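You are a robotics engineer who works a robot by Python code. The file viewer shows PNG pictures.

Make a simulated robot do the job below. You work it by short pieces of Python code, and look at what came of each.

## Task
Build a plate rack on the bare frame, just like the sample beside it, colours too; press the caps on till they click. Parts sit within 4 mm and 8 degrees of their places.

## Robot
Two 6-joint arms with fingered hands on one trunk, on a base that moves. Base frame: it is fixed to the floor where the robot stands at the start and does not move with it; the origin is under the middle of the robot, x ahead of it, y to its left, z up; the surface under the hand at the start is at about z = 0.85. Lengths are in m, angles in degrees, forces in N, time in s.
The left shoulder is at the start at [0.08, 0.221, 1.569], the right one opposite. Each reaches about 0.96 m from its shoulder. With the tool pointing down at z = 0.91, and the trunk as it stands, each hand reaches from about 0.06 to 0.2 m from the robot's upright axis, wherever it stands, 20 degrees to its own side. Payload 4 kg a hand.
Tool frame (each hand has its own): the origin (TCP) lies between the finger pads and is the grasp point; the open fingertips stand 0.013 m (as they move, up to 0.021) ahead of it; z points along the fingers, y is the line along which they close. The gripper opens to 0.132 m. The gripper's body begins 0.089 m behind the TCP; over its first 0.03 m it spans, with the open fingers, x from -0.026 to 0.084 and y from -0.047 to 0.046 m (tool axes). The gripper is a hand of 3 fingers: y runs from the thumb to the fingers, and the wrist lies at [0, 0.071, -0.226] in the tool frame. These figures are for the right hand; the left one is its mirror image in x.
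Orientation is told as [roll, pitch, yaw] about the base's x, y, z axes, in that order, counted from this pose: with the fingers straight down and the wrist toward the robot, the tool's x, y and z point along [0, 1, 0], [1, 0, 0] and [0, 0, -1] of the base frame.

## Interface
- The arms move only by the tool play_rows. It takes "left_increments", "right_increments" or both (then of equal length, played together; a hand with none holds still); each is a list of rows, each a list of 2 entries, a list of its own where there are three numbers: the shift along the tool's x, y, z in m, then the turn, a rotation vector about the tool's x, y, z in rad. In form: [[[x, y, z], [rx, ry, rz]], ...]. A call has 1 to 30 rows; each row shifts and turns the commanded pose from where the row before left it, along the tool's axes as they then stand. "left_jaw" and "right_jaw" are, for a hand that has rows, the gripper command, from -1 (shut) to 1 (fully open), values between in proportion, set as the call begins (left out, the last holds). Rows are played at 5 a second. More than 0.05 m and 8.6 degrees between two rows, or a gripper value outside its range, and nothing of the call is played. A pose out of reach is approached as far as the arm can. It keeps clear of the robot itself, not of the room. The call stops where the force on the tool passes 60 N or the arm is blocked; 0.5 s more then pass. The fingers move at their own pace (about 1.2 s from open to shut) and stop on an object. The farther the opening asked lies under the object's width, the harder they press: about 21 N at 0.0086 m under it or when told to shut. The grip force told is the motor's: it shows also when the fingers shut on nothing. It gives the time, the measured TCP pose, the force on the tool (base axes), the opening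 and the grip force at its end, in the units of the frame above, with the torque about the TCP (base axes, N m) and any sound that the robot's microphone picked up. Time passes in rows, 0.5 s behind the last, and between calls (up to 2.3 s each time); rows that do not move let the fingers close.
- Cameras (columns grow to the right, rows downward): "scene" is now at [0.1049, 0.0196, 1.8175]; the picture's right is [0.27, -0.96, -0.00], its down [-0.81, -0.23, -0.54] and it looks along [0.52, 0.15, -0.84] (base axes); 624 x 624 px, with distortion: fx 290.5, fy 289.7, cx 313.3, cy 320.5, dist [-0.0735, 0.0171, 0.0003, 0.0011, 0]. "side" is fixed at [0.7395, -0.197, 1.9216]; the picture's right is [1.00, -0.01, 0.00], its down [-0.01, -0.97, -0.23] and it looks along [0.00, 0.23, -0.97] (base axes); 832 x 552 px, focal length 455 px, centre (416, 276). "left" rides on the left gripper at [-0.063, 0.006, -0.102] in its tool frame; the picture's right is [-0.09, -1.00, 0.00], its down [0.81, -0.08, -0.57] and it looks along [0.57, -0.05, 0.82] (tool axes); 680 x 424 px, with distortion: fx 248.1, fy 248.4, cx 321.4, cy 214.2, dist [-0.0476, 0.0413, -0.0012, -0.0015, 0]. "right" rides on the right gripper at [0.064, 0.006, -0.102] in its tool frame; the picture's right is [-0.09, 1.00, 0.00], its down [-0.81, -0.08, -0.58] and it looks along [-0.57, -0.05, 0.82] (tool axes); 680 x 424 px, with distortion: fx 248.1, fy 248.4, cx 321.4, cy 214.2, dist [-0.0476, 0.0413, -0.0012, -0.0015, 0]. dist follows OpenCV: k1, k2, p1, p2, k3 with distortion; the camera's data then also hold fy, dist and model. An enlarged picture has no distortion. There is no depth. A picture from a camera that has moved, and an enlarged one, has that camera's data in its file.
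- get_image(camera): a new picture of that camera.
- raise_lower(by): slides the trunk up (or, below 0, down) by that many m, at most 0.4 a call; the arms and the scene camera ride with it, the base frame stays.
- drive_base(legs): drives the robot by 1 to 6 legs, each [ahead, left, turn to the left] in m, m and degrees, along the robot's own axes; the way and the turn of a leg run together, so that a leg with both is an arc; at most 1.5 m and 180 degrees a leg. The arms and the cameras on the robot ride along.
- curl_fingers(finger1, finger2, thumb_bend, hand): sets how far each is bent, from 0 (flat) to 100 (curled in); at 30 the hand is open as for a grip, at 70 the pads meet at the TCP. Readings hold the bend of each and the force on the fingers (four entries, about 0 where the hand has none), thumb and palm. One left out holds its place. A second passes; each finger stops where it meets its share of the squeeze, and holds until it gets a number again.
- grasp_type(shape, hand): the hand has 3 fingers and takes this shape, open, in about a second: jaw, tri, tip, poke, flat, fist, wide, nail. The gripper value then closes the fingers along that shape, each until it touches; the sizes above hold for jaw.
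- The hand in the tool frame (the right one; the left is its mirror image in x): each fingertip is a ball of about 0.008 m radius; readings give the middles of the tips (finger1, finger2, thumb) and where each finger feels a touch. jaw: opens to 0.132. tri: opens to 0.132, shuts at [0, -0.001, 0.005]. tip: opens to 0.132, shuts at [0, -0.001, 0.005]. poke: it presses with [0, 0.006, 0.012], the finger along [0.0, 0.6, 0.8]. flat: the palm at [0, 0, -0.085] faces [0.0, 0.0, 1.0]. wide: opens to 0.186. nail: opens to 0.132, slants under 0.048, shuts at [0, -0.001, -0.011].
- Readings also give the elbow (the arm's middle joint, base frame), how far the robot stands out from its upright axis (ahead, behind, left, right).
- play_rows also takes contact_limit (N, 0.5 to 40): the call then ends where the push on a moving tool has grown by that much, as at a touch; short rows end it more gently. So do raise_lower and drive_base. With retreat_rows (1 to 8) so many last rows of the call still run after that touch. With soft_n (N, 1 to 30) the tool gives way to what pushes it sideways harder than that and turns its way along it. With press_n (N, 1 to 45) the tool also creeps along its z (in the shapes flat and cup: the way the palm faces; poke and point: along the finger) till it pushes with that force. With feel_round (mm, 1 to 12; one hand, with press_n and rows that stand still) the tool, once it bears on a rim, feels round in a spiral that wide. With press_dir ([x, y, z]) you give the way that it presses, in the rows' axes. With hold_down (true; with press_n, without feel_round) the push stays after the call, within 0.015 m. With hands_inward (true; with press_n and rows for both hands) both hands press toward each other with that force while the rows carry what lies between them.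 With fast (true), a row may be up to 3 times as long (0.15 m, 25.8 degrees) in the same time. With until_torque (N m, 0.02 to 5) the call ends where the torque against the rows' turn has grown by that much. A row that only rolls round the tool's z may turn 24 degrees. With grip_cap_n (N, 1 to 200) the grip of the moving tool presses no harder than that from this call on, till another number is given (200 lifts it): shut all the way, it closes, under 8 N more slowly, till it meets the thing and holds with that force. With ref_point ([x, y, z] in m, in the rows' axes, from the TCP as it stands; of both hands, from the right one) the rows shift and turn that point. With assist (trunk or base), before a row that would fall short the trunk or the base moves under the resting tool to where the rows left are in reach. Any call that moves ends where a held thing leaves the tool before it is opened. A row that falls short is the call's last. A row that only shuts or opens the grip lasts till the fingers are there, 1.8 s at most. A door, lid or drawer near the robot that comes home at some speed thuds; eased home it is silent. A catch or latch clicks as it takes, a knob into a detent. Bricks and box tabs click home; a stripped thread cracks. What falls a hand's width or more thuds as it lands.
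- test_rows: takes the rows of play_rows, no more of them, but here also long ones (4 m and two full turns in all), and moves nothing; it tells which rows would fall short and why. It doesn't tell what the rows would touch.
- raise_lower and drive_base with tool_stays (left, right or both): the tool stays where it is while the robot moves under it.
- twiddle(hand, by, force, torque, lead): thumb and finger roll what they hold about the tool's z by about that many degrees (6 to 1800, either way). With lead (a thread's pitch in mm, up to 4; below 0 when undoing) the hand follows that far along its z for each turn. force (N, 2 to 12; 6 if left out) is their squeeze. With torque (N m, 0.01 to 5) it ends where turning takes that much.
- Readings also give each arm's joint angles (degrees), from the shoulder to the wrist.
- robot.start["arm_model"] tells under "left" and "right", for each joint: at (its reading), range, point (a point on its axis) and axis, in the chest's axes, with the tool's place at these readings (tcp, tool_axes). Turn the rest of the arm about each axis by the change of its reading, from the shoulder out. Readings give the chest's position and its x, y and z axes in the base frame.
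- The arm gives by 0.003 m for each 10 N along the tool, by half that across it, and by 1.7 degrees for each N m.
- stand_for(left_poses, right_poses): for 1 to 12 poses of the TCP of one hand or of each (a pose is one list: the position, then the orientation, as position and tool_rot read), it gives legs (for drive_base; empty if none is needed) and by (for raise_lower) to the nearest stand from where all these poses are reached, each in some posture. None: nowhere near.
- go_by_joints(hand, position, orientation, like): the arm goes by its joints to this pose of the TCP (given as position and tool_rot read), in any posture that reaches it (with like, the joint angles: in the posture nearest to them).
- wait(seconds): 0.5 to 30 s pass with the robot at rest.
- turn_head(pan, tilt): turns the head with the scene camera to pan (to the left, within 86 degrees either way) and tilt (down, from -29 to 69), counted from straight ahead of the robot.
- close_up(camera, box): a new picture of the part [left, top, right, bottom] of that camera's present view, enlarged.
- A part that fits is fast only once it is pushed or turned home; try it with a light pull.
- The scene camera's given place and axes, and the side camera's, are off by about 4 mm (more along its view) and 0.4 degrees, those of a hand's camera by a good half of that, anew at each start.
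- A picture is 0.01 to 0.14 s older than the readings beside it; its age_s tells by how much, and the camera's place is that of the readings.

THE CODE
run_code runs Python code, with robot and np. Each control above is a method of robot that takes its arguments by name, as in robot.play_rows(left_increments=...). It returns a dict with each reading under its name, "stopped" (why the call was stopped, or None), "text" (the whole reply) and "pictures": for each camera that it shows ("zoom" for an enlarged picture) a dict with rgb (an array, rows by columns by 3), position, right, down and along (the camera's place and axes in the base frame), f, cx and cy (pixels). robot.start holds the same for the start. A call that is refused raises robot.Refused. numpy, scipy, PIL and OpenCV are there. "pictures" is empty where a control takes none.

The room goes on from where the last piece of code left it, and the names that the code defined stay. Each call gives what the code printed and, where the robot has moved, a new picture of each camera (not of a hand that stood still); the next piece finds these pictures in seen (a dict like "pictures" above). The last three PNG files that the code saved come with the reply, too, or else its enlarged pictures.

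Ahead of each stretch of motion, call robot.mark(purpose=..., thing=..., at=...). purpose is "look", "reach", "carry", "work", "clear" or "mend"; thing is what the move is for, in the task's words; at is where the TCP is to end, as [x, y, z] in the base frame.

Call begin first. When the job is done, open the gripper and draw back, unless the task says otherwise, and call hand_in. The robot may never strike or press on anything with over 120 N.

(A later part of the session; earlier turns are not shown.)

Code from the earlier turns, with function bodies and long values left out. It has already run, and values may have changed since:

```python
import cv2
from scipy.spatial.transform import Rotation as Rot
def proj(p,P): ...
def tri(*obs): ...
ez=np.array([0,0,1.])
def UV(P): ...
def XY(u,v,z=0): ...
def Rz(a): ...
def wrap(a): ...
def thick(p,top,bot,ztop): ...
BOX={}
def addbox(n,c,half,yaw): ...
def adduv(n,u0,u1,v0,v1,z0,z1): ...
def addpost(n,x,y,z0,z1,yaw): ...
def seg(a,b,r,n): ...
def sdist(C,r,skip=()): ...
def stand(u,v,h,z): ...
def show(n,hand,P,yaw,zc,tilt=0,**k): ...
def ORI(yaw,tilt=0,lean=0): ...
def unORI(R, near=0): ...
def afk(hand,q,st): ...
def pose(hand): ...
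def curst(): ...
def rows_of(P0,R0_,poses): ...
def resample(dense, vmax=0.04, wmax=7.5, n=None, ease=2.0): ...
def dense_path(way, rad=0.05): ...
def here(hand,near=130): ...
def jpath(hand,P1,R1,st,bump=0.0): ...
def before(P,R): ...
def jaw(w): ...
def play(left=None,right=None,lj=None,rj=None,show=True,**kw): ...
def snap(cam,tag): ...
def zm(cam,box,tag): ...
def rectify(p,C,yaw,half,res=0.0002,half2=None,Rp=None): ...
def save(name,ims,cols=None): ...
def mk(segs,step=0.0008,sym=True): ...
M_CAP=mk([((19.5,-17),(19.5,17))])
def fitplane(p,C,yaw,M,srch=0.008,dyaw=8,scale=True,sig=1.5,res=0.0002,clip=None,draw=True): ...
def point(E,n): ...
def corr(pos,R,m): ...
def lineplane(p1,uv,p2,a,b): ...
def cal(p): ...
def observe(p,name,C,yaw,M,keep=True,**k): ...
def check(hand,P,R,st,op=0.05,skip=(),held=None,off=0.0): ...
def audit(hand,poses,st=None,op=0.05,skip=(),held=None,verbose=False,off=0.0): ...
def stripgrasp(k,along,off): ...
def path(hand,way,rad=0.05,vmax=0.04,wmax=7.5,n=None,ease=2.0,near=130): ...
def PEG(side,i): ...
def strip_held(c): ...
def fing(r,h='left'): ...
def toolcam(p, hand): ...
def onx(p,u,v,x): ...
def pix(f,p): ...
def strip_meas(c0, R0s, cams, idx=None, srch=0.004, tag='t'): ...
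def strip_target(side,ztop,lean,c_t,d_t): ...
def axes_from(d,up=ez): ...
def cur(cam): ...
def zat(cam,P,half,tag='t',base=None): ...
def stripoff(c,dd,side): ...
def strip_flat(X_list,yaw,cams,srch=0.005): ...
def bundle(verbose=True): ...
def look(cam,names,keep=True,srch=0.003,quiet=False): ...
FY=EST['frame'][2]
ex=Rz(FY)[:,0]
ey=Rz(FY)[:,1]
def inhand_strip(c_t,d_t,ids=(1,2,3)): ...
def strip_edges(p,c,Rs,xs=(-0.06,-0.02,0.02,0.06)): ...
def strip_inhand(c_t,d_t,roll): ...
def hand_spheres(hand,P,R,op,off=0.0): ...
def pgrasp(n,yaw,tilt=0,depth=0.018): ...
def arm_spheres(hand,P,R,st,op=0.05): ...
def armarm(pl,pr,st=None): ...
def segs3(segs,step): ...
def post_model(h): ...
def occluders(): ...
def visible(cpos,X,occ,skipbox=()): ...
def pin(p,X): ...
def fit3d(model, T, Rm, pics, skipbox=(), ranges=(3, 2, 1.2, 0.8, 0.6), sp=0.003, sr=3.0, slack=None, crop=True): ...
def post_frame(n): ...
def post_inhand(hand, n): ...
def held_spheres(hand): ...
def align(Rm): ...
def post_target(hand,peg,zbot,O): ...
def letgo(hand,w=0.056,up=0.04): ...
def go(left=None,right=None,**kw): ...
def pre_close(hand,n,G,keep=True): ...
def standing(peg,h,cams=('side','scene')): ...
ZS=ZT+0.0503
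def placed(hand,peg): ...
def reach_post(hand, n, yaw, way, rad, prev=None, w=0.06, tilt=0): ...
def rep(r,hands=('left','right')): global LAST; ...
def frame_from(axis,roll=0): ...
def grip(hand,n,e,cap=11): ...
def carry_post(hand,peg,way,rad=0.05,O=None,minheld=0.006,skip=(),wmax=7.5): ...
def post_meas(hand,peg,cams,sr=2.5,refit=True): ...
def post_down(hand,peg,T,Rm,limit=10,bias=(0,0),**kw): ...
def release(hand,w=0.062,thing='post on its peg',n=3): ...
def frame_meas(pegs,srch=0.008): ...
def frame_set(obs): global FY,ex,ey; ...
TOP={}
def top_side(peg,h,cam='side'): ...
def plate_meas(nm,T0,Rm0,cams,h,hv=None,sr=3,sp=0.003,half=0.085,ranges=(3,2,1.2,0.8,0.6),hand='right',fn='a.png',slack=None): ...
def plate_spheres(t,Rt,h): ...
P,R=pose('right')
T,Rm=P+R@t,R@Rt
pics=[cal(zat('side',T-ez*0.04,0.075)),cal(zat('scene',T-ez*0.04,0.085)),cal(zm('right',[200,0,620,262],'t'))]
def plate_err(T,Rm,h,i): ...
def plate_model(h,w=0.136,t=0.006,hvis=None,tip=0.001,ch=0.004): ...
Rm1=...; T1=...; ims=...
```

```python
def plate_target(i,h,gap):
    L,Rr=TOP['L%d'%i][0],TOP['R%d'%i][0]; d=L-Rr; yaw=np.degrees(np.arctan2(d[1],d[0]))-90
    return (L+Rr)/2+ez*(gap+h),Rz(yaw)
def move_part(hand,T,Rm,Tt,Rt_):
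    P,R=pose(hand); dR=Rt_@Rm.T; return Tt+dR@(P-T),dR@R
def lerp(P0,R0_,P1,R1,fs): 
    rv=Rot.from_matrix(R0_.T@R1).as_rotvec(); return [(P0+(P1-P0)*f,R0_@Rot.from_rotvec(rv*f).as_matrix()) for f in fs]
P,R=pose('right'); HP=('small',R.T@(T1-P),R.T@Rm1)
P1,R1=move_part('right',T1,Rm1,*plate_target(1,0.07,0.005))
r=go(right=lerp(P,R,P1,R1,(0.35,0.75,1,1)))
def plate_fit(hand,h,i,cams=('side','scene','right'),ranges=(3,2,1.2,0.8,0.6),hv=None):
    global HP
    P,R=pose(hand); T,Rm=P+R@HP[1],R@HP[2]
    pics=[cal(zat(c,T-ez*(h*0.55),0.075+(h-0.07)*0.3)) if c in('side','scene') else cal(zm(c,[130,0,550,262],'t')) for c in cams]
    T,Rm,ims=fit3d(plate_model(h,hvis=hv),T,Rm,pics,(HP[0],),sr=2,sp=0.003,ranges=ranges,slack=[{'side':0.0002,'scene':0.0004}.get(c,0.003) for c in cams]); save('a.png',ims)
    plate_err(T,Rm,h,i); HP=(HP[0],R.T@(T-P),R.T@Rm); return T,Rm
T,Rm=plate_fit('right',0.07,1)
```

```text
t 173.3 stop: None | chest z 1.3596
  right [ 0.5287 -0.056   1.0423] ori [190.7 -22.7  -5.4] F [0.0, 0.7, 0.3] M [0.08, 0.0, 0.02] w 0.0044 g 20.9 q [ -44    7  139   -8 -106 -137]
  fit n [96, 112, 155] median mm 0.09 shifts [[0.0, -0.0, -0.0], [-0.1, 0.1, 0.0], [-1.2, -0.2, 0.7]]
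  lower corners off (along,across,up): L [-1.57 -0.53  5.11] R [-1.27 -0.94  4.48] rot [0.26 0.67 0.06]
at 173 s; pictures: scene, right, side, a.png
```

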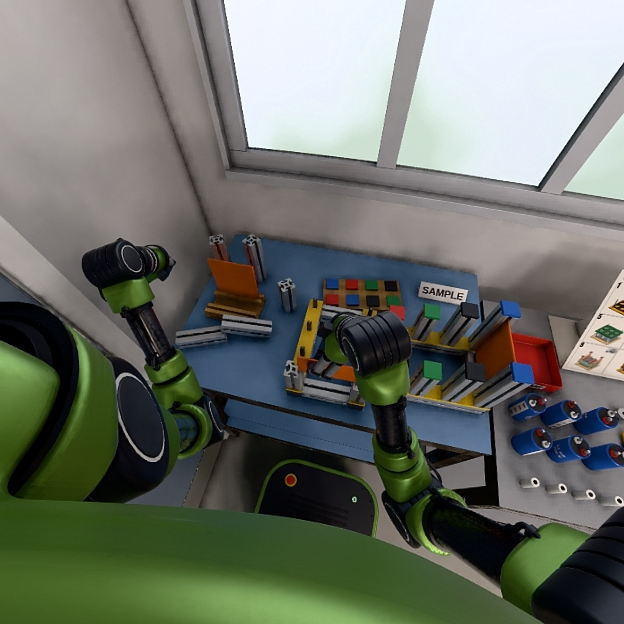

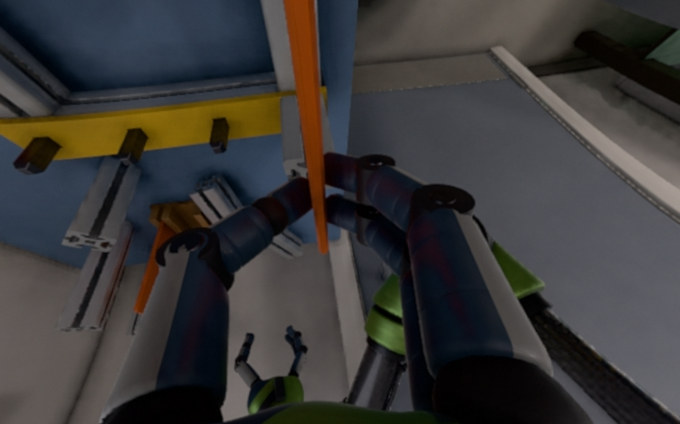

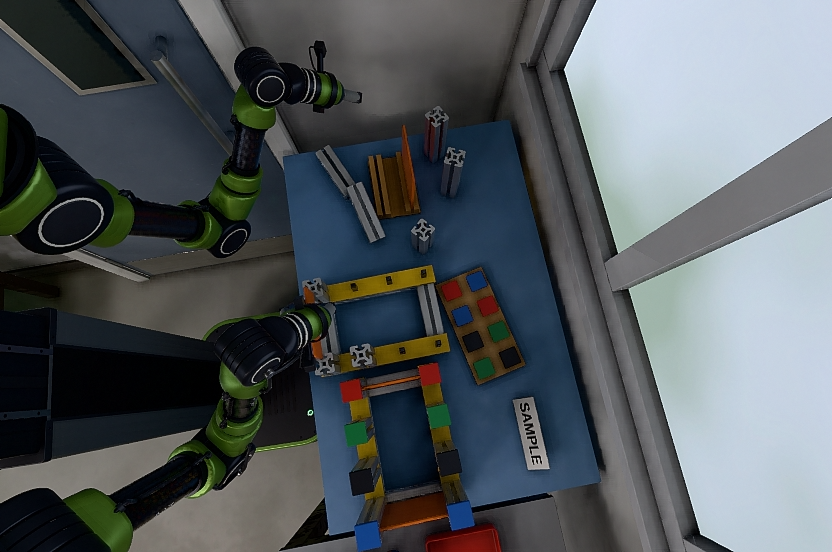

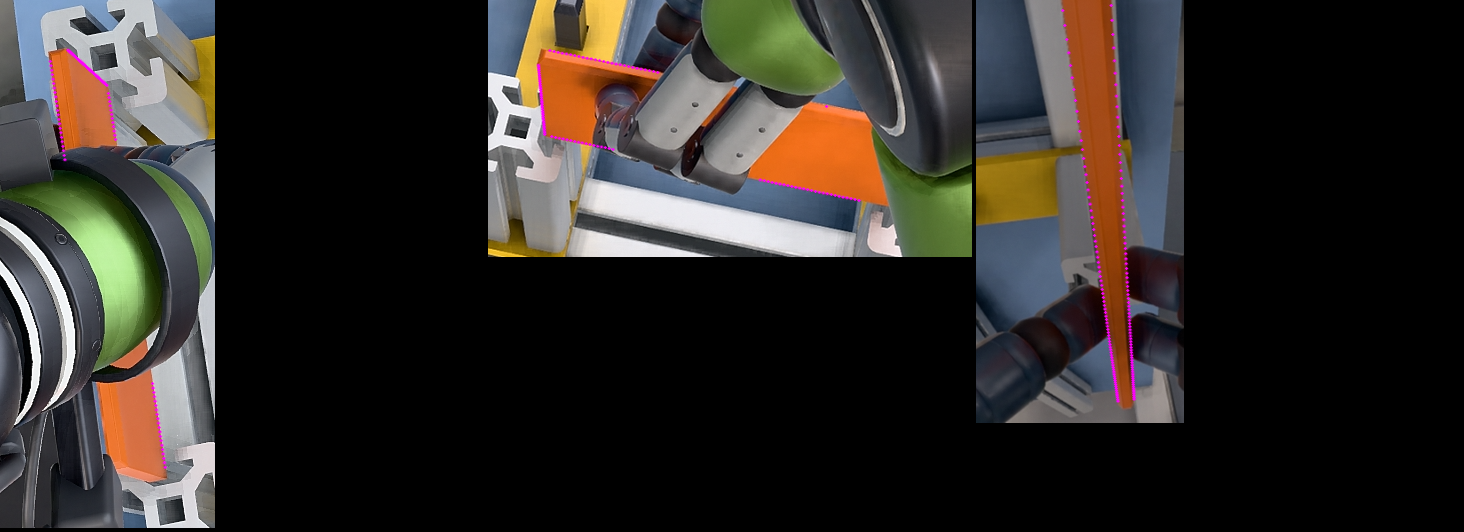

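```python
P1,R1=move_part('right',T,Rm,*plate_target(1,0.07,0.004))
tot=0.004+0.08
ds=[0,0.002,0.005,0.008,0.012]+list(np.arange(0.017,tot-0.002,0.005))+[tot,tot+0.003]
pr=[(P1-ez*d,R1) for d in ds]; audit('right',pr[:-1],op=0.012)
P,R=pose('right')
r=go(right=pr,contact_limit=6); print('down %.1f'%((P-pose('right')[0])[2]*1e3)); fing(r,'right')
T,Rm=plate_fit('right',0.07,1)
```

```text
right {'n': 19, 'bad': [], 'spare': 0.36, 'm': (8, 0, [-44, 7, 139, -8, -105, -138]), 'arm': (0.121, 'table2', 18), 'hand': (0.012, 'PL1', 14)}
t 178.2 stop: stopped in row 20 (right hand): the force on the tool changed by as much as | chest z 1.3595
  right [ 0.5313 -0.0526  0.9594] ori [191.  -22.3  -4.8] F [-1.7, 0.2, 0.1] M [0.02, 0.02, 0.05] w 0.0045 g 21.1 q [ -44   -3  132   -8  -89 -135]
down 82.9
  bend [70.0, 71.0, 68.0] ff [9.2, 10.6, 0.0, 0.0, 18.7, 0.1] tips [[0.0121, 0.0076, 0.0054], [-0.0123, 0.007, 0.0037], [-0.0002, -0.0098, 0.0033]] touch [[0.0126, 0.0028, 0.0037], [-0.0114, 0.0025, 0.0036], [-0.0003, -0.0034, 0.0025]]
  fit n [36, 53, 110] median mm 0.11 shifts [[0.0, 0.0, -0.0], [-0.1, -0.0, -0.0], [-2.5, -0.4, -0.7]]
  lower corners off (along,across,up): L [  0.84   4.37 -78.9 ] R [  2.15   4.03 -83.1 ] rot [1.77 0.74 0.49]
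at 178 s; pictures: scene, right, side, a.png
```

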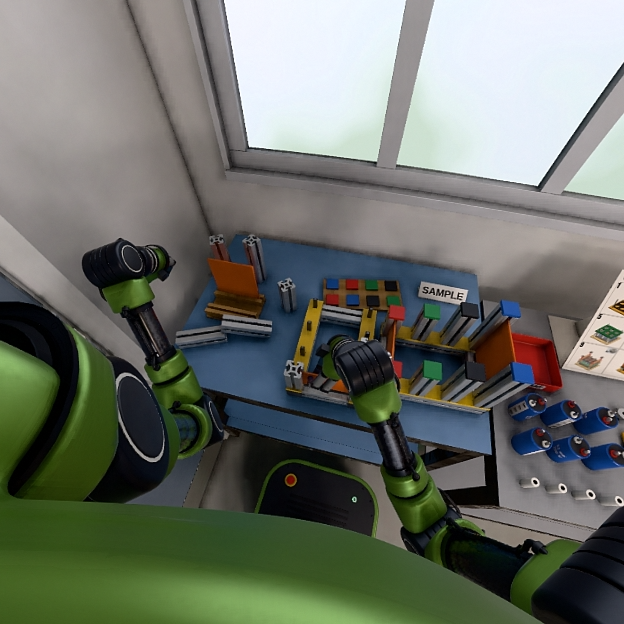

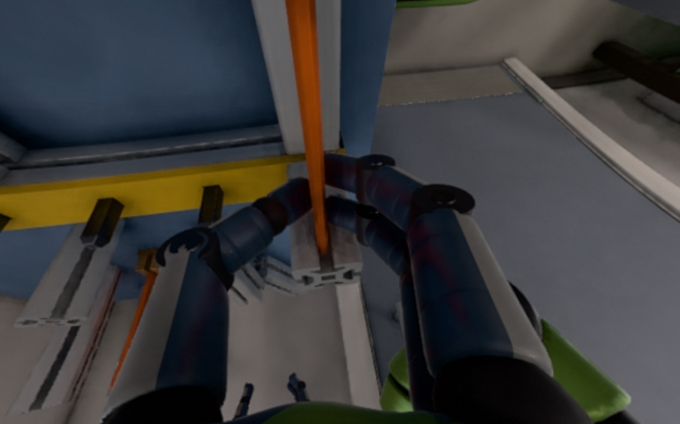

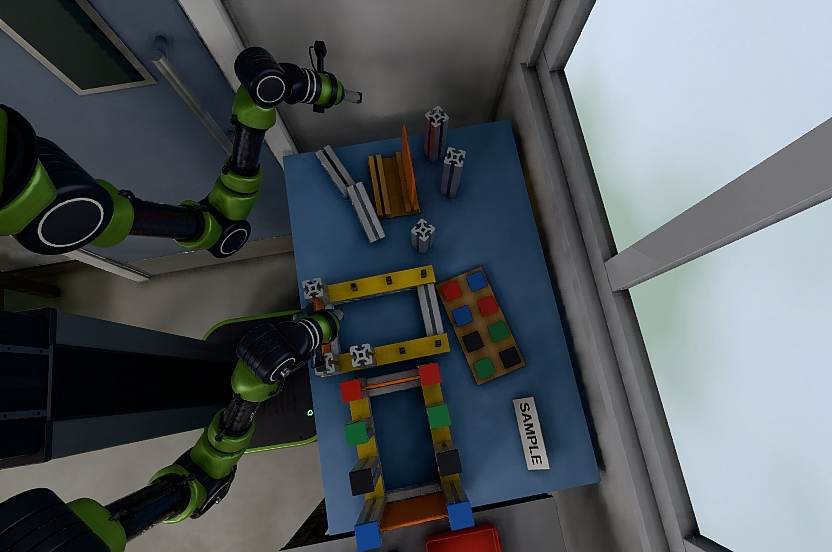

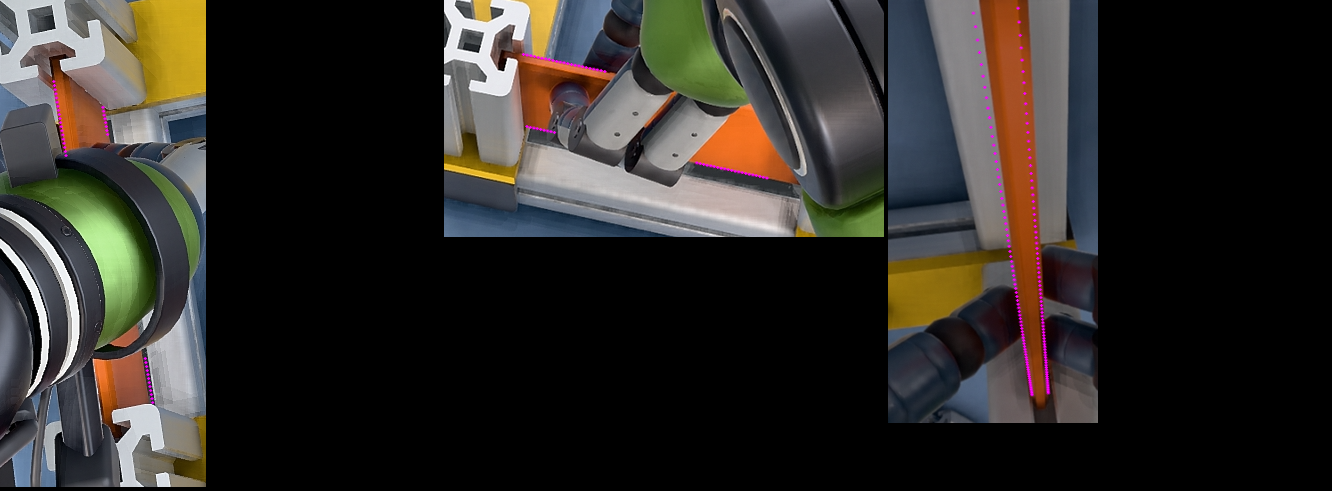

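```python
ims=[top_side('L1',0.08)]
Pt,Rt_=plate_target(1,0.07,-0.08)
for c,s in (('side',1),('side',-1),('scene',1)):
    C=Pt+ey*0.068*s; p=cal(zat(c,C,0.02)); im=rectify(p,C,FY,0.02,0.0001).copy(); im[200,::4]=(255,0,255); im[::4,200]=(255,0,255); ims.append(im)
save('a.png',ims)
```

```text
L1 side off along/across [0.26 0.14] yaw 0.63 score 5.51
at 178 s; pictures: a.png
```

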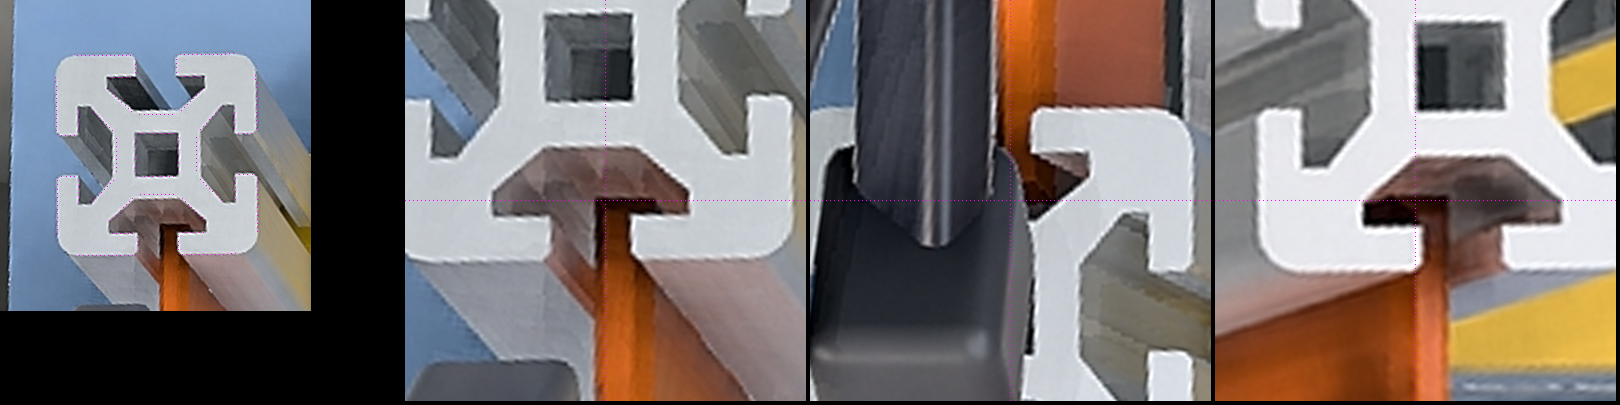

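```python
save('a.png',[zat('scene',XY(0.85,-0.14,0.87),0.07)['rgb'],zat('scene',XY(0.88,-0.27,0.87),0.07)['rgb']])
save('b.png',[zat('side',XY(0.86,-0.2,0.87),0.15)['rgb']])
save('c.png',[zat('scene',XY(0.57,-0.36,1.0),0.07)['rgb']])
print(M_CAP[0].max(0),BOX['tray'],[ (k,UV(BOX[k][0]),BOX[k][1]) for k in BOX if k.startswith(('rail','strip','sframe','s0','s1','s4','s5','splate1','label'))])
```

```text
[0.0195 0.0195] (array([ 0.8873, -0.0649,  0.862 ]), array([0.061, 0.125, 0.011]), array([[ 0.9323, -0.3616,  0.    ],
       [ 0.3616,  0.9323,  0.    ],
       [ 0.    ,  0.    ,  1.    ]])) [('s0', array([ 0.5665, -0.3039,  0.9205]), array([0.02  , 0.02  , 0.0695])), ('s1', array([ 0.5693, -0.3838,  0.9355]), array([0.02  , 0.02  , 0.0845])), ('s4', array([ 0.7273, -0.2995,  0.9205]), array([0.02  , 0.02  , 0.0695])), ('s5', array([ 0.7295, -0.3795,  0.9355]), array([0.02  , 0.02  , 0.0845])), ('splate1', array([ 0.6469, -0.3017,  0.934 ]), array([0.07 , 0.003, 0.045])), ('sframe', array([ 0.6511, -0.4226,  0.871 ]), array([0.1  , 0.144, 0.02 ])), ('railL', array([ 0.6336, -0.0802,  0.871 ]), array([0.144, 0.02 , 0.02 ])), ('railR', array([ 0.6384, -0.2401,  0.871 ]), array([0.144, 0.02 , 0.02 ])), ('stripR', array([ 0.6388, -0.2393,  0.8953]), array([0.144, 0.02 , 0.004])), ('stripL', array([ 0.6346, -0.0794,  0.8952]), array([0.144, 0.02 , 0.004])), ('label', array([ 0.925, -0.445,  0.875]), array([0.035, 0.085, 0.025]))]
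at 178 s; pictures: a.png, b.png, c.png
```

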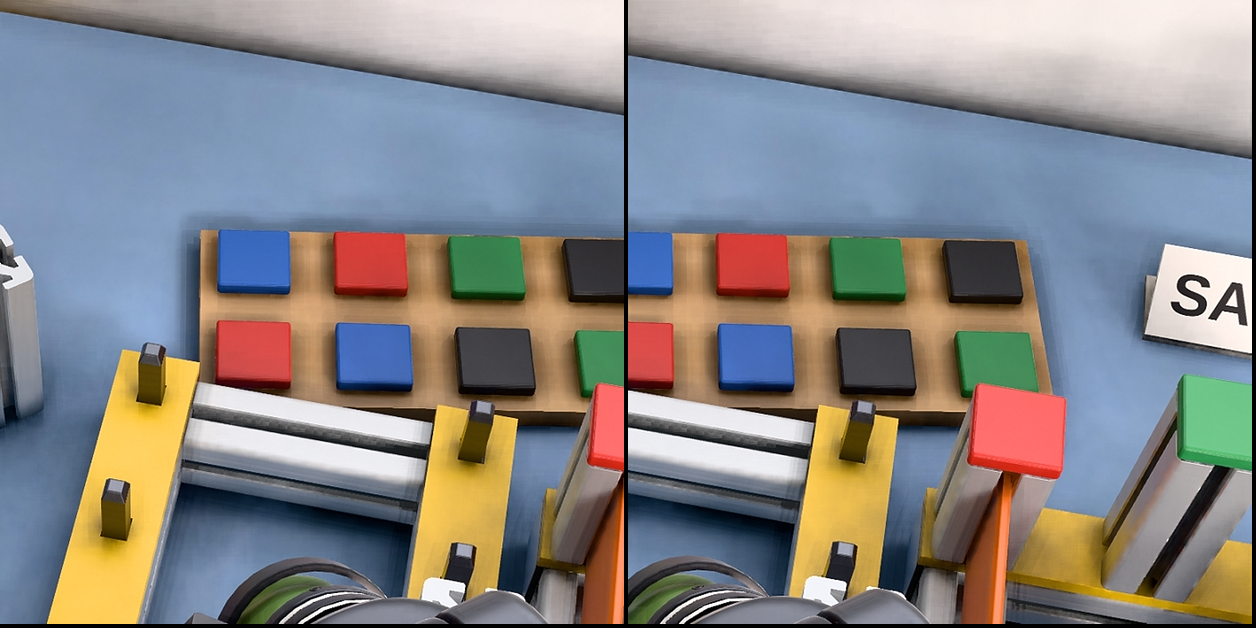

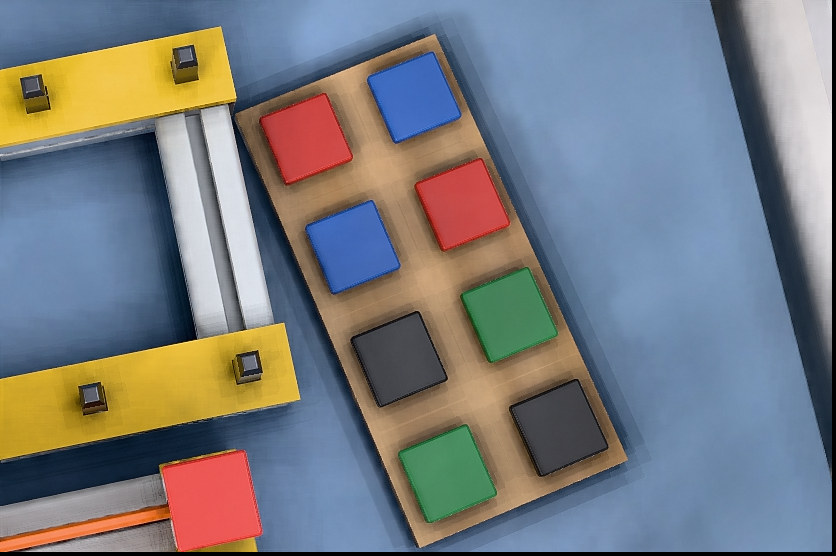

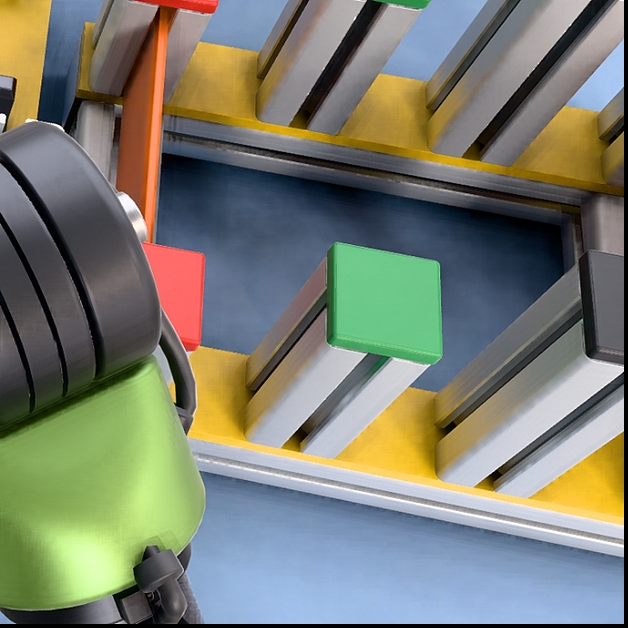

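```python
CAP0={'rN':(0.814,-0.117),'bN':(0.827,-0.18),'kN':(0.841,-0.243),'gN':(0.855,-0.305),'bF':(0.877,-0.103),'rF':(0.89,-0.166),'gF':(0.904,-0.229),'kF':(0.917,-0.291)}
CAP={k:(XY(*v,0.873),21.0) for k,v in CAP0.items()}
def caps_meas(names,cams=('side','scene'),srch=0.008,dyaw=6):
    ims=[]
    for k in names:
        X,yw=CAP[k]; ob=[];ys=[]
        for c in cams:
            p=cal(zat(c,X,0.035)); f=fitplane(p,X,yw,M_CAP,srch=srch,dyaw=dyaw,scale=False); ob.append(pix(f,p)); ys.append(f['yaw']); ims.append(f['im']); 
            if c=='side': fs=f['X']
        if len(cams)>1:
            Y,e=tri(*ob); print(k,UV(Y),e,np.round(ys,1),'side only',UV(fs))
        else: print(k,UV(fs),np.round(ys,1))
        CAP[k]=(fs,ys[0])
    save('a.png',ims,cols=4)
caps_meas(list(CAP))
pa=cal(zat('side',XY(0.86,-0.2,0.87),0.15)); pb=cal(zat('scene',XY(0.85,-0.14,0.87),0.07)); pc_=cal(zat('scene',XY(0.88,-0.27,0.87),0.07))
for a,b,pp in (((436,35),(200,230),pb),((627,461),(1028-628,240),pc_)):
    X,e=tri((pa,*a),(pp,*b)); print('tray corner',UV(X),e)
```

```text
rN [ 0.8155 -0.1173  0.8731] [0.0001, 0.0001] [20.6 21. ] side only [ 0.8155 -0.1173  0.873 ]
bN [ 0.8293 -0.1793  0.8729] [0.0004, 0.0004] [21. 21.] side only [ 0.8293 -0.1796  0.873 ]
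kN [ 0.8418 -0.2415  0.8735] [0.0003, 0.0003] [21. 21.] side only [ 0.8419 -0.2411  0.873 ]
gN [ 0.8555 -0.3048  0.8727] [0.0004, 0.0004] [21.5 21. ] side only [ 0.8554 -0.3051  0.873 ]
bF [ 0.8783 -0.1039  0.8719] [0.0004, 0.0004] [21.  20.8] side only [ 0.878  -0.1045  0.873 ]
rF [ 0.8919 -0.1665  0.8724] [0.0004, 0.0004] [20.9 21. ] side only [ 0.8918 -0.167   0.873 ]
gF [ 0.9045 -0.229   0.8726] [0.0004, 0.0004] [21.4 21. ] side only [ 0.9043 -0.2293  0.873 ]
kF [ 0.9173 -0.2906  0.8736] [0.0002, 0.0002] [21.6 21.6] side only [ 0.9175 -0.2903  0.873 ]
tray corner [ 0.8978 -0.0692  0.8637] [0.0006, 0.0006]
tray corner [ 0.9499 -0.3138  0.8669] [0.0001, 0.0001]
at 178 s; pictures: a.png
```

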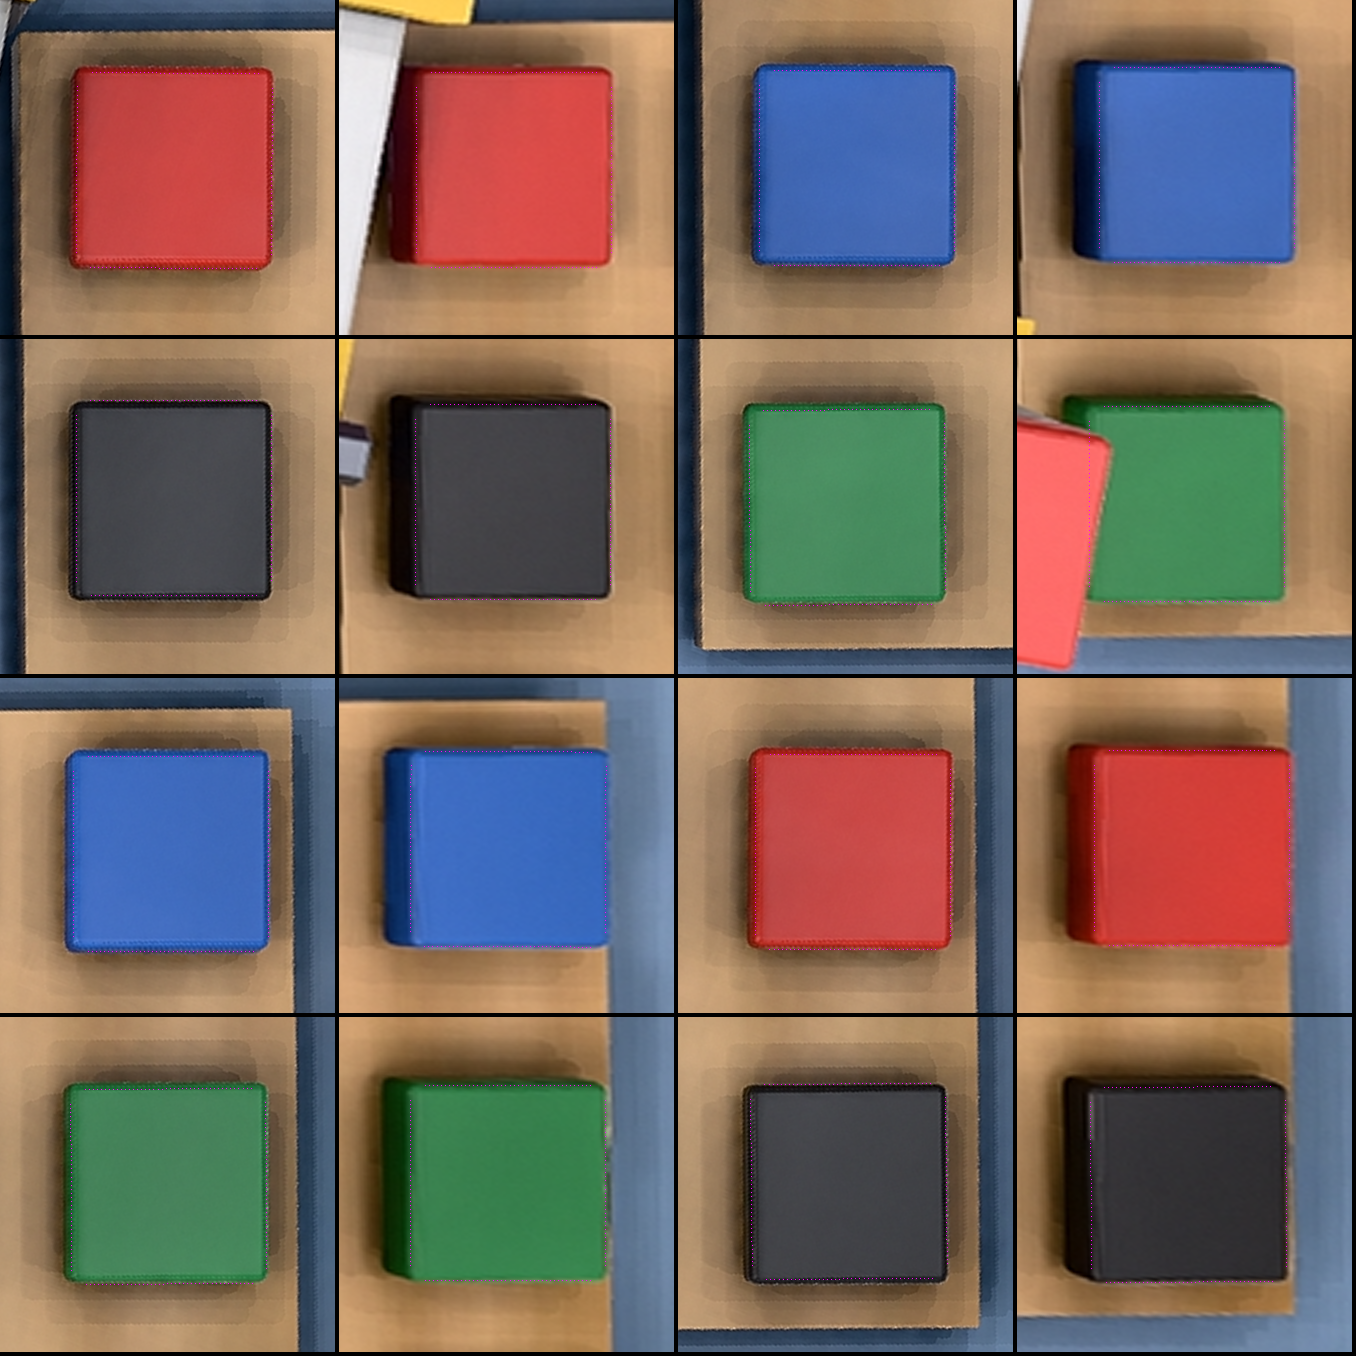

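```python
x,y,h,cz=curst()
BOX['tray']=(np.r_[np.mean([CAP[k][0][:2] for k in CAP],0),0.858],np.array([0.06,0.124,0.007]),Rz(21))
for k in CAP: addbox('cap'+k,CAP[k][0]-ez*0.004,[0.02,0.02,0.004],CAP[k][1])
Pt,Rt_=plate_target(1,0.07,-0.08); addbox('PPsmall',Pt-ez*0.035,[0.003,0.068,0.035],FY)
def brief(c): return (c['m'],c['spare'],c['q'],c['arm'],c['hand']) if 'q' in c else c['spare']
for cz2 in (1.36,1.42,1.48):
  st=(x,y,h,cz2); print('chest',cz2)
  for k in ('rN','rF','gN','gF','kN','kF'):
    for yw in (201,291):
        print('  ',k,yw,brief(check('right',CAP[k][0]+ez*0.004,ORI(yw),st,0.048,skip=('tray','cap'+k))))
  for pg,hh in (('L1',0.08),('R1',0.08),('R2',0.11),('L2',0.11),('R3',0.14),('L3',0.14)):
    for yw in (190.5,280.5):
        print('  ',pg,yw,brief(check('right',PEG(pg[0],int(pg[1]))+ez*(ZS+hh+0.035),ORI(yw),st,0.048)))
```

```text
chest 1.36
   rN 201 (12, 0.077, [-32, 35, 66, -13, -63, -160], (0.031, 'PR2'), (0.003, 'capbF'))
   rN 291 (30, 0.03, [-24, 47, 45, 39, -85, 99], (0.05, 's1'), (0.003, 'capbN'))
   rF 201 (6, 0.035, [-25, 45, 48, -9, -54, -166], (0.046, 's1'), (0.003, 'capbN'))
   rF 291 -0.022
   gN 201 (-7, 0.105, [-13, 30, 75, 0, -65, 179], (0.003, 's1'), (0.003, 'capkF'))
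   gN 291 (18, 0.036, [-7, 45, 48, 40, -97, 87], (0.01, 's2'), (0.004, 'capkN'))
   gF 201 (-2, 0.044, [-19, 43, 52, -4, -55, -174], (0.026, 's1'), (0.003, 'capkN'))
   gF 291 -0.02
   kN 201 (-1, 0.102, [-20, 30, 74, -4, -64, -173], (0.014, 's1'), (0.003, 'capgF'))
   kN 291 (21, 0.039, [-13, 44, 50, 40, -94, 92], (0.025, 's1'), (0.002, 'capbN'))
   kF 201 (-8, 0.046, [-13, 42, 53, 0, -56, 180], (0.02, 's1'), (0.003, 'capgN'))
   kF 291 -0.024
   L1 190.5 (5, 0.3, [-61, 17, 121, -35, -110, -143], (0.12, 'PR1'), (0.024, 'PL1'))
   L1 280.5 (8, 0.31, [-47, 16, 123, 29, -107, 150], (0.104, 'PR1'), (0.024, 'PL1'))
   R1 190.5 (5, 0.415, [-43, 2, 142, -26, -110, -157], (0.136, 'table2'), (0.018, 'PR2'))
   R1 280.5 (-3, 0.392, [-24, 5, 138, 43, -118, 141], (0.121, 's1'), (0.019, 's0'))
   R2 190.5 (5, 0.363, [-35, 14, 133, -21, -110, -162], (0.11, 'PR1'), (0.024, 'PR2'))
   R2 280.5 (-6, 0.328, [-20, 18, 126, 46, -121, 140], (0.079, 's1'), (0.024, 'PR2'))
   L2 190.5 (8, 0.261, [-52, 26, 113, -31, -107, -149], (0.075, 'PR1'), (0.058, 'PL1'))
   L2 280.5 (6, 0.257, [-40, 26, 112, 33, -109, 146], (0.054, 'PR1'), (0.069, 'PL1'))
   R3 190.5 (7, 0.3, [-29, 26, 121, -17, -108, -165], (0.057, 'PR1'), (0.058, 'PR2'))
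   R3 280.5 (-6, 0.257, [-17, 30, 112, 47, -121, 136], (0.029, 's1'), (0.069, 'PR2'))
   L3 190.5 (11, 0.21, [-45, 35, 102, -26, -104, -152], (0.053, 'PR1'), (0.127, 'pegL3'))
   L3 280.5 (7, 0.196, [-34, 37, 99, 35, -108, 141], (0.043, 'PR1'), (0.124, 'PR2'))
chest 1.42
   rN 201 (15, 0.051, [-32, 35, 55, -15, -53, -157], (0.061, 'PR2'), (0.003, 'capbF'))
   rN 291 (24, 0.005, [-24, 51, 26, 41, -74, 90], (0.109, 's4'), (0.003, 'capbN'))
   rF 201 (9, 0.01, [-25, 49, 31, -11, -41, -163], (0.105, 'PR2'), (0.003, 'capbN'))
   rF 291 -0.045
   gN 201 (-7, 0.077, [-13, 29, 66, 0, -55, 179], (0.043, 's1'), (0.003, 'capkF'))
   gN 291 (28, 0.011, [-7, 48, 32, 40, -87, 78], (0.056, 's6'), (0.004, 'capkN'))
   gF 201 (0, 0.019, [-19, 45, 38, -5, -43, -172], (0.088, 's4'), (0.003, 'capkN'))
   gF 291 -0.043
   kN 201 (-1, 0.074, [-20, 30, 65, -5, -55, -173], (0.051, 's1'), (0.003, 'capgF'))
   kN 291 (31, 0.015, [-13, 46, 35, 40, -84, 84], (0.068, 's5'), (0.002, 'capbN'))
   kF 201 (-7, 0.021, [-13, 44, 40, 0, -44, 179], (0.064, 's5'), (0.003, 'capgN'))
   kF 291 -0.046
   L1 190.5 (13, 0.28, [-61, 11, 117, -34, -102, -137], (0.157, 'PR1'), (0.024, 'PL1'))
   L1 280.5 (17, 0.289, [-47, 10, 119, 28, -98, 145], (0.142, 'PR1'), (0.024, 'PL1'))
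   R1 190.5 (10, 0.388, [-43, -6, 137, -25, -98, -151], (0.133, 'table2'), (0.018, 'PR2'))
   R1 280.5 (5, 0.366, [-24, -2, 133, 40, -110, 132], (0.134, 'table2'), (0.019, 's0'))
   R2 190.5 (14, 0.344, [-35, 7, 129, -20, -100, -158], (0.153, 's1'), (0.024, 'PR2'))
   R2 280.5 (1, 0.31, [-20, 11, 123, 42, -114, 132], (0.117, 's1'), (0.024, 'PR2'))
   L2 190.5 (15, 0.246, [-52, 20, 110, -30, -100, -144], (0.117, 'PR1'), (0.058, 'PL1'))
   L2 280.5 (14, 0.242, [-40, 21, 109, 32, -101, 141], (0.103, 'PR1'), (0.069, 'PL1'))
   R3 190.5 (9, 0.287, [-29, 19, 118, -16, -100, -163], (0.106, 's1'), (0.058, 'PR2'))
   R3 280.5 (0, 0.246, [-17, 24, 110, 43, -115, 130], (0.075, 's1'), (0.069, 'PR2'))
   L3 190.5 (18, 0.2, [-45, 30, 100, -26, -97, -149], (0.096, 'PR1'), (0.127, 'pegL3'))
   L3 280.5 (13, 0.186, [-34, 32, 96, 34, -102, 136], (0.089, 'PR1'), (0.124, 'PR2'))
chest 1.48
   rN 201 (20, 0.02, [-32, 39, 39, -18, -41, -152], (0.092, 'PR2'), (0.003, 'capbF'))
   rN 291 -0.023
   rF 201 -0.019
   rF 291 -0.072
   gN 201 (-7, 0.046, [-13, 31, 53, 1, -44, 179], (0.047, 's5'), (0.003, 'capkF'))
   gN 291 -0.018
   gF 201 -0.01
   gF 291 -0.069
   kN 201 (1, 0.043, [-20, 31, 52, -6, -44, -171], (0.066, 's4'), (0.003, 'capgF'))
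   kN 291 -0.014
   kF 201 -0.008
   kF 291 -0.073
   L1 190.5 (21, 0.252, [-61, 7, 111, -33, -94, -132], (0.195, 'PR1'), (0.024, 'PL1'))
   L1 280.5 (26, 0.261, [-47, 6, 113, 28, -89, 140], (0.174, 'PR1'), (0.024, 'PL1'))
   R1 190.5 (16, 0.352, [-43, -11, 131, -24, -87, -146], (0.16, 'table2'), (0.018, 'PR2'))
   R1 280.5 (14, 0.332, [-24, -7, 127, 38, -101, 125], (0.165, 'table2'), (0.019, 's0'))
   R2 190.5 (17, 0.316, [-35, 1, 124, -20, -90, -155], (0.176, 'table2'), (0.024, 'PR2'))
   R2 280.5 (9, 0.285, [-20, 6, 118, 40, -106, 124], (0.146, 's2'), (0.024, 'PR2'))
   L2 190.5 (23, 0.224, [-52, 16, 105, -29, -92, -140], (0.163, 'PR1'), (0.058, 'PL1'))
   L2 280.5 (21, 0.22, [-40, 16, 104, 31, -94, 136], (0.153, 'PR1'), (0.069, 'PL1'))
   R3 190.5 (12, 0.267, [-29, 13, 114, -16, -90, -160], (0.152, 's1'), (0.058, 'PR2'))
   R3 280.5 (7, 0.228, [-17, 19, 106, 41, -108, 123], (0.117, 's2'), (0.069, 'PR2'))
   L3 190.5 (26, 0.183, [-45, 25, 96, -26, -89, -145], (0.143, 'PR1'), (0.127, 'pegL3'))
   L3 280.5 (20, 0.169, [-34, 27, 92, 34, -95, 132], (0.13, 's1'), (0.124, 'PR2'))
at 178 s; pictures: none, as the robot has not moved
```

```python
for cz2 in (1.36,1.42,1.48):
  st=(x,y,h,cz2); print('chest',cz2)
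  for k in CAP:
    print('  ',k,'R111',brief(check('right',CAP[k][0]+ez*0.004,ORI(111),st,0.048,skip=('tray','cap'+k)))); 
    print('  ',k,'L111',brief(check('left',CAP[k][0]+ez*0.004,ORI(111),st,0.048,skip=('tray','cap'+k))))
  for pg,hh in (('L1',0.08),('R1',0.08),('R2',0.11),('L2',0.11),('R3',0.14),('L3',0.14),('R4',0.17),('L4',0.17)):
    P_=PEG(pg[0],int(pg[1]))+ez*(ZS+hh+0.03)
    f=lambda c:(c.get('m'),c['spare'],c.get('q',[0]*6)[2:])
    print('  ',pg,'R100',f(check('right',P_,ORI(100.5),st,0.048)),'R190',f(check('right',P_,ORI(190.5),st,0.048)),'L100',f(check('left',P_,ORI(100.5),st,0.048)))
```

```text
chest 1.36
   rN R111 -0.007
   rN L111 (25, 0.11, [-4, 29, 76, 38, -90, 113], (0.016, 'PL1'), (0.003, 'capbN'))
   bN R111 (17, 0.012, [-31, 53, 33, -38, -98, -74], (0.085, 'PR2'), (0.002, 'capkN'))
   bN L111 (30, 0.089, [-10, 33, 70, 36, -85, 117], (0.014, 'PL1'), (0.002, 'capkN'))
   kN R111 (17, 0.027, [-25, 47, 44, -40, -98, -82], (0.056, 's1'), (0.002, 'capbN'))
   kN L111 (36, 0.063, [-16, 38, 61, 35, -79, 119], (0.032, 'PL1'), (0.002, 'capbN'))
   gN R111 (19, 0.037, [-20, 45, 49, -40, -96, -88], (0.033, 's1'), (0.005, 'capkN'))
   gN L111 (44, 0.031, [-21, 46, 46, 34, -70, 119], (0.071, 'PL1'), (0.005, 'capkN'))
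   bF R111 -0.063
   bF L111 (30, 0.054, [-3, 40, 57, 38, -85, 107], (0.053, 'PL1'), (0.003, 'caprF'))
   rF R111 -0.045
   rF L111 (36, 0.035, [-8, 45, 48, 38, -79, 109], (0.068, 'PL1'), (0.003, 'capgF'))
   gF R111 -0.031
   gF L111 (30, 0.011, [-13, 53, 32, 38, -69, 108], (0.058, 'sill'), (0.002, 'capkF'))
   kF R111 -0.023
   kF L111 -0.018
   L1 R100 (-38, 0.204, [101, -55, -153, -80]) R190 (6, 0.299, [121, -35, -109, -143]) L100 (-10, 0.43, [145, 51, -125, 134])
   R1 R100 (-34, 0.32, [125, -69, -149, -107]) R190 (5, 0.413, [142, -26, -109, -156]) L100 (3, 0.375, [135, 34, -112, 147])
   R2 R100 (-30, 0.267, [114, -66, -145, -110]) R190 (6, 0.362, [133, -21, -109, -162]) L100 (0, 0.319, [125, 38, -115, 144])
   L2 R100 (-33, 0.162, [90, -54, -148, -84]) R190 (8, 0.26, [113, -30, -107, -148]) L100 (-12, 0.365, [133, 54, -127, 136])
   R3 R100 (-25, 0.204, [101, -62, -140, -109]) R190 (7, 0.299, [121, -17, -108, -165]) L100 (-1, 0.254, [112, 41, -116, 141])
   L3 R100 (-27, 0.11, [76, -51, -142, -84]) R190 (12, 0.209, [102, -26, -103, -152]) L100 (-12, 0.293, [120, 53, -127, 134])
   R4 R100 (-20, 0.136, [84, -56, -135, -104]) R190 (5, 0.229, [106, -14, -104, -167]) L100 (1, 0.183, [96, 41, -114, 136])
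   L4 R100 (-19, 0.052, [56, -45, -134, -79]) R190 (17, 0.151, [88, -23, -98, -154]) L100 (-10, 0.217, [104, 51, -125, 130])
chest 1.42
   rN R111 -0.031
   rN L111 (32, 0.083, [-4, 28, 68, 38, -83, 108], (0.065, 'PL1'), (0.003, 'capbN'))
   bN R111 -0.012
   bN L111 (38, 0.062, [-10, 33, 60, 37, -77, 111], (0.071, 'PL1'), (0.002, 'capkN'))
   kN R111 (20, 0.003, [-25, 53, 22, -39, -86, -72], (0.117, 's4'), (0.002, 'capbN'))
   kN L111 (45, 0.038, [-16, 39, 49, 37, -70, 112], (0.095, 'PL1'), (0.002, 'capbN'))
   gN R111 (28, 0.012, [-20, 48, 33, -40, -87, -80], (0.093, 's4'), (0.005, 'capkN'))
   gN L111 (26, 0.007, [-21, 50, 28, 38, -59, 110], (0.101, 's4'), (0.005, 'capkN'))
   bF R111 -0.085
   bF L111 (38, 0.029, [-3, 41, 45, 39, -77, 100], (0.085, 'sill'), (0.003, 'caprF'))
   rF R111 -0.067
   rF L111 (29, 0.01, [-8, 49, 31, 40, -68, 100], (0.071, 'sill'), (0.003, 'capgF'))
   gF R111 -0.053
   gF L111 -0.013
   kF R111 -0.046
   kF L111 -0.041
   L1 R100 (-33, 0.187, [97, -44, -148, -67]) R190 (14, 0.278, [116, -34, -101, -137]) L100 (-1, 0.4, [139, 45, -116, 123])
   R1 R100 (-29, 0.298, [120, -55, -144, -90]) R190 (10, 0.385, [137, -25, -97, -151]) L100 (13, 0.349, [130, 32, -102, 141])
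   R2 R100 (-25, 0.251, [111, -56, -140, -97]) R190 (14, 0.342, [129, -20, -99, -158]) L100 (8, 0.301, [121, 36, -107, 138])
   L2 R100 (-28, 0.149, [87, -46, -143, -74]) R190 (16, 0.244, [109, -29, -99, -144]) L100 (-5, 0.345, [129, 48, -120, 126])
   R3 R100 (-21, 0.194, [98, -54, -136, -99]) R190 (10, 0.286, [118, -16, -99, -162]) L100 (6, 0.242, [109, 38, -109, 135])
   L3 R100 (-23, 0.101, [74, -44, -138, -76]) R190 (19, 0.199, [99, -26, -96, -148]) L100 (-6, 0.28, [117, 49, -121, 126])
   R4 R100 (-16, 0.13, [82, -50, -131, -97]) R190 (7, 0.222, [105, -14, -96, -165]) L100 (7, 0.176, [94, 39, -108, 131])
   L4 R100 (-14, 0.046, [53, -41, -129, -73]) R190 (21, 0.144, [86, -23, -92, -151]) L100 (-5, 0.21, [102, 48, -120, 123])
chest 1.48
   rN R111 -0.058
   rN L111 (41, 0.051, [-4, 29, 55, 39, -74, 101], (0.097, 'C'), (0.003, 'capbN'))
   bN R111 -0.04
   bN L111 (44, 0.031, [-10, 35, 46, 39, -68, 103], (0.124, 'pegL4'), (0.002, 'capkN'))
   kN R111 -0.026
   kN L111 (27, 0.008, [-16, 44, 29, 41, -58, 102], (0.121, 'sill'), (0.002, 'capbN'))
   gN R111 -0.017
   gN L111 -0.022
   bF R111 -0.11
   bF L111 -0.001
   rF R111 -0.093
   rF L111 -0.019
   gF R111 -0.08
   gF L111 -0.041
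   kF R111 -0.072
   kF L111 -0.068
   L1 R100 (-26, 0.163, [91, -36, -141, -57]) R190 (22, 0.25, [111, -33, -93, -131]) L100 (7, 0.362, [133, 42, -108, 114])
   R1 R100 (-22, 0.269, [115, -46, -137, -78]) R190 (17, 0.349, [130, -24, -87, -146]) L100 (22, 0.317, [124, 31, -93, 135])
   R2 R100 (-20, 0.228, [106, -48, -135, -86]) R190 (18, 0.314, [124, -20, -89, -154]) L100 (16, 0.276, [116, 35, -99, 132])
   L2 R100 (-22, 0.13, [82, -39, -137, -65]) R190 (24, 0.222, [105, -29, -91, -139]) L100 (2, 0.317, [124, 44, -113, 117])
   R3 R100 (-16, 0.177, [94, -48, -131, -90]) R190 (12, 0.265, [114, -16, -90, -160]) L100 (13, 0.224, [105, 37, -102, 129])
   L3 R100 (-17, 0.086, [69, -39, -132, -68]) R190 (26, 0.181, [95, -26, -89, -145]) L100 (0, 0.26, [113, 45, -115, 118])
   R4 R100 (-11, 0.117, [79, -46, -126, -89]) R190 (9, 0.207, [101, -14, -88, -163]) L100 (13, 0.163, [91, 38, -102, 126])
   L4 R100 (-8, 0.035, [48, -37, -123, -67]) R190 (24, 0.131, [82, -23, -85, -148]) L100 (1, 0.195, [99, 45, -114, 116])
at 178 s; pictures: none, as the robot has not moved
```

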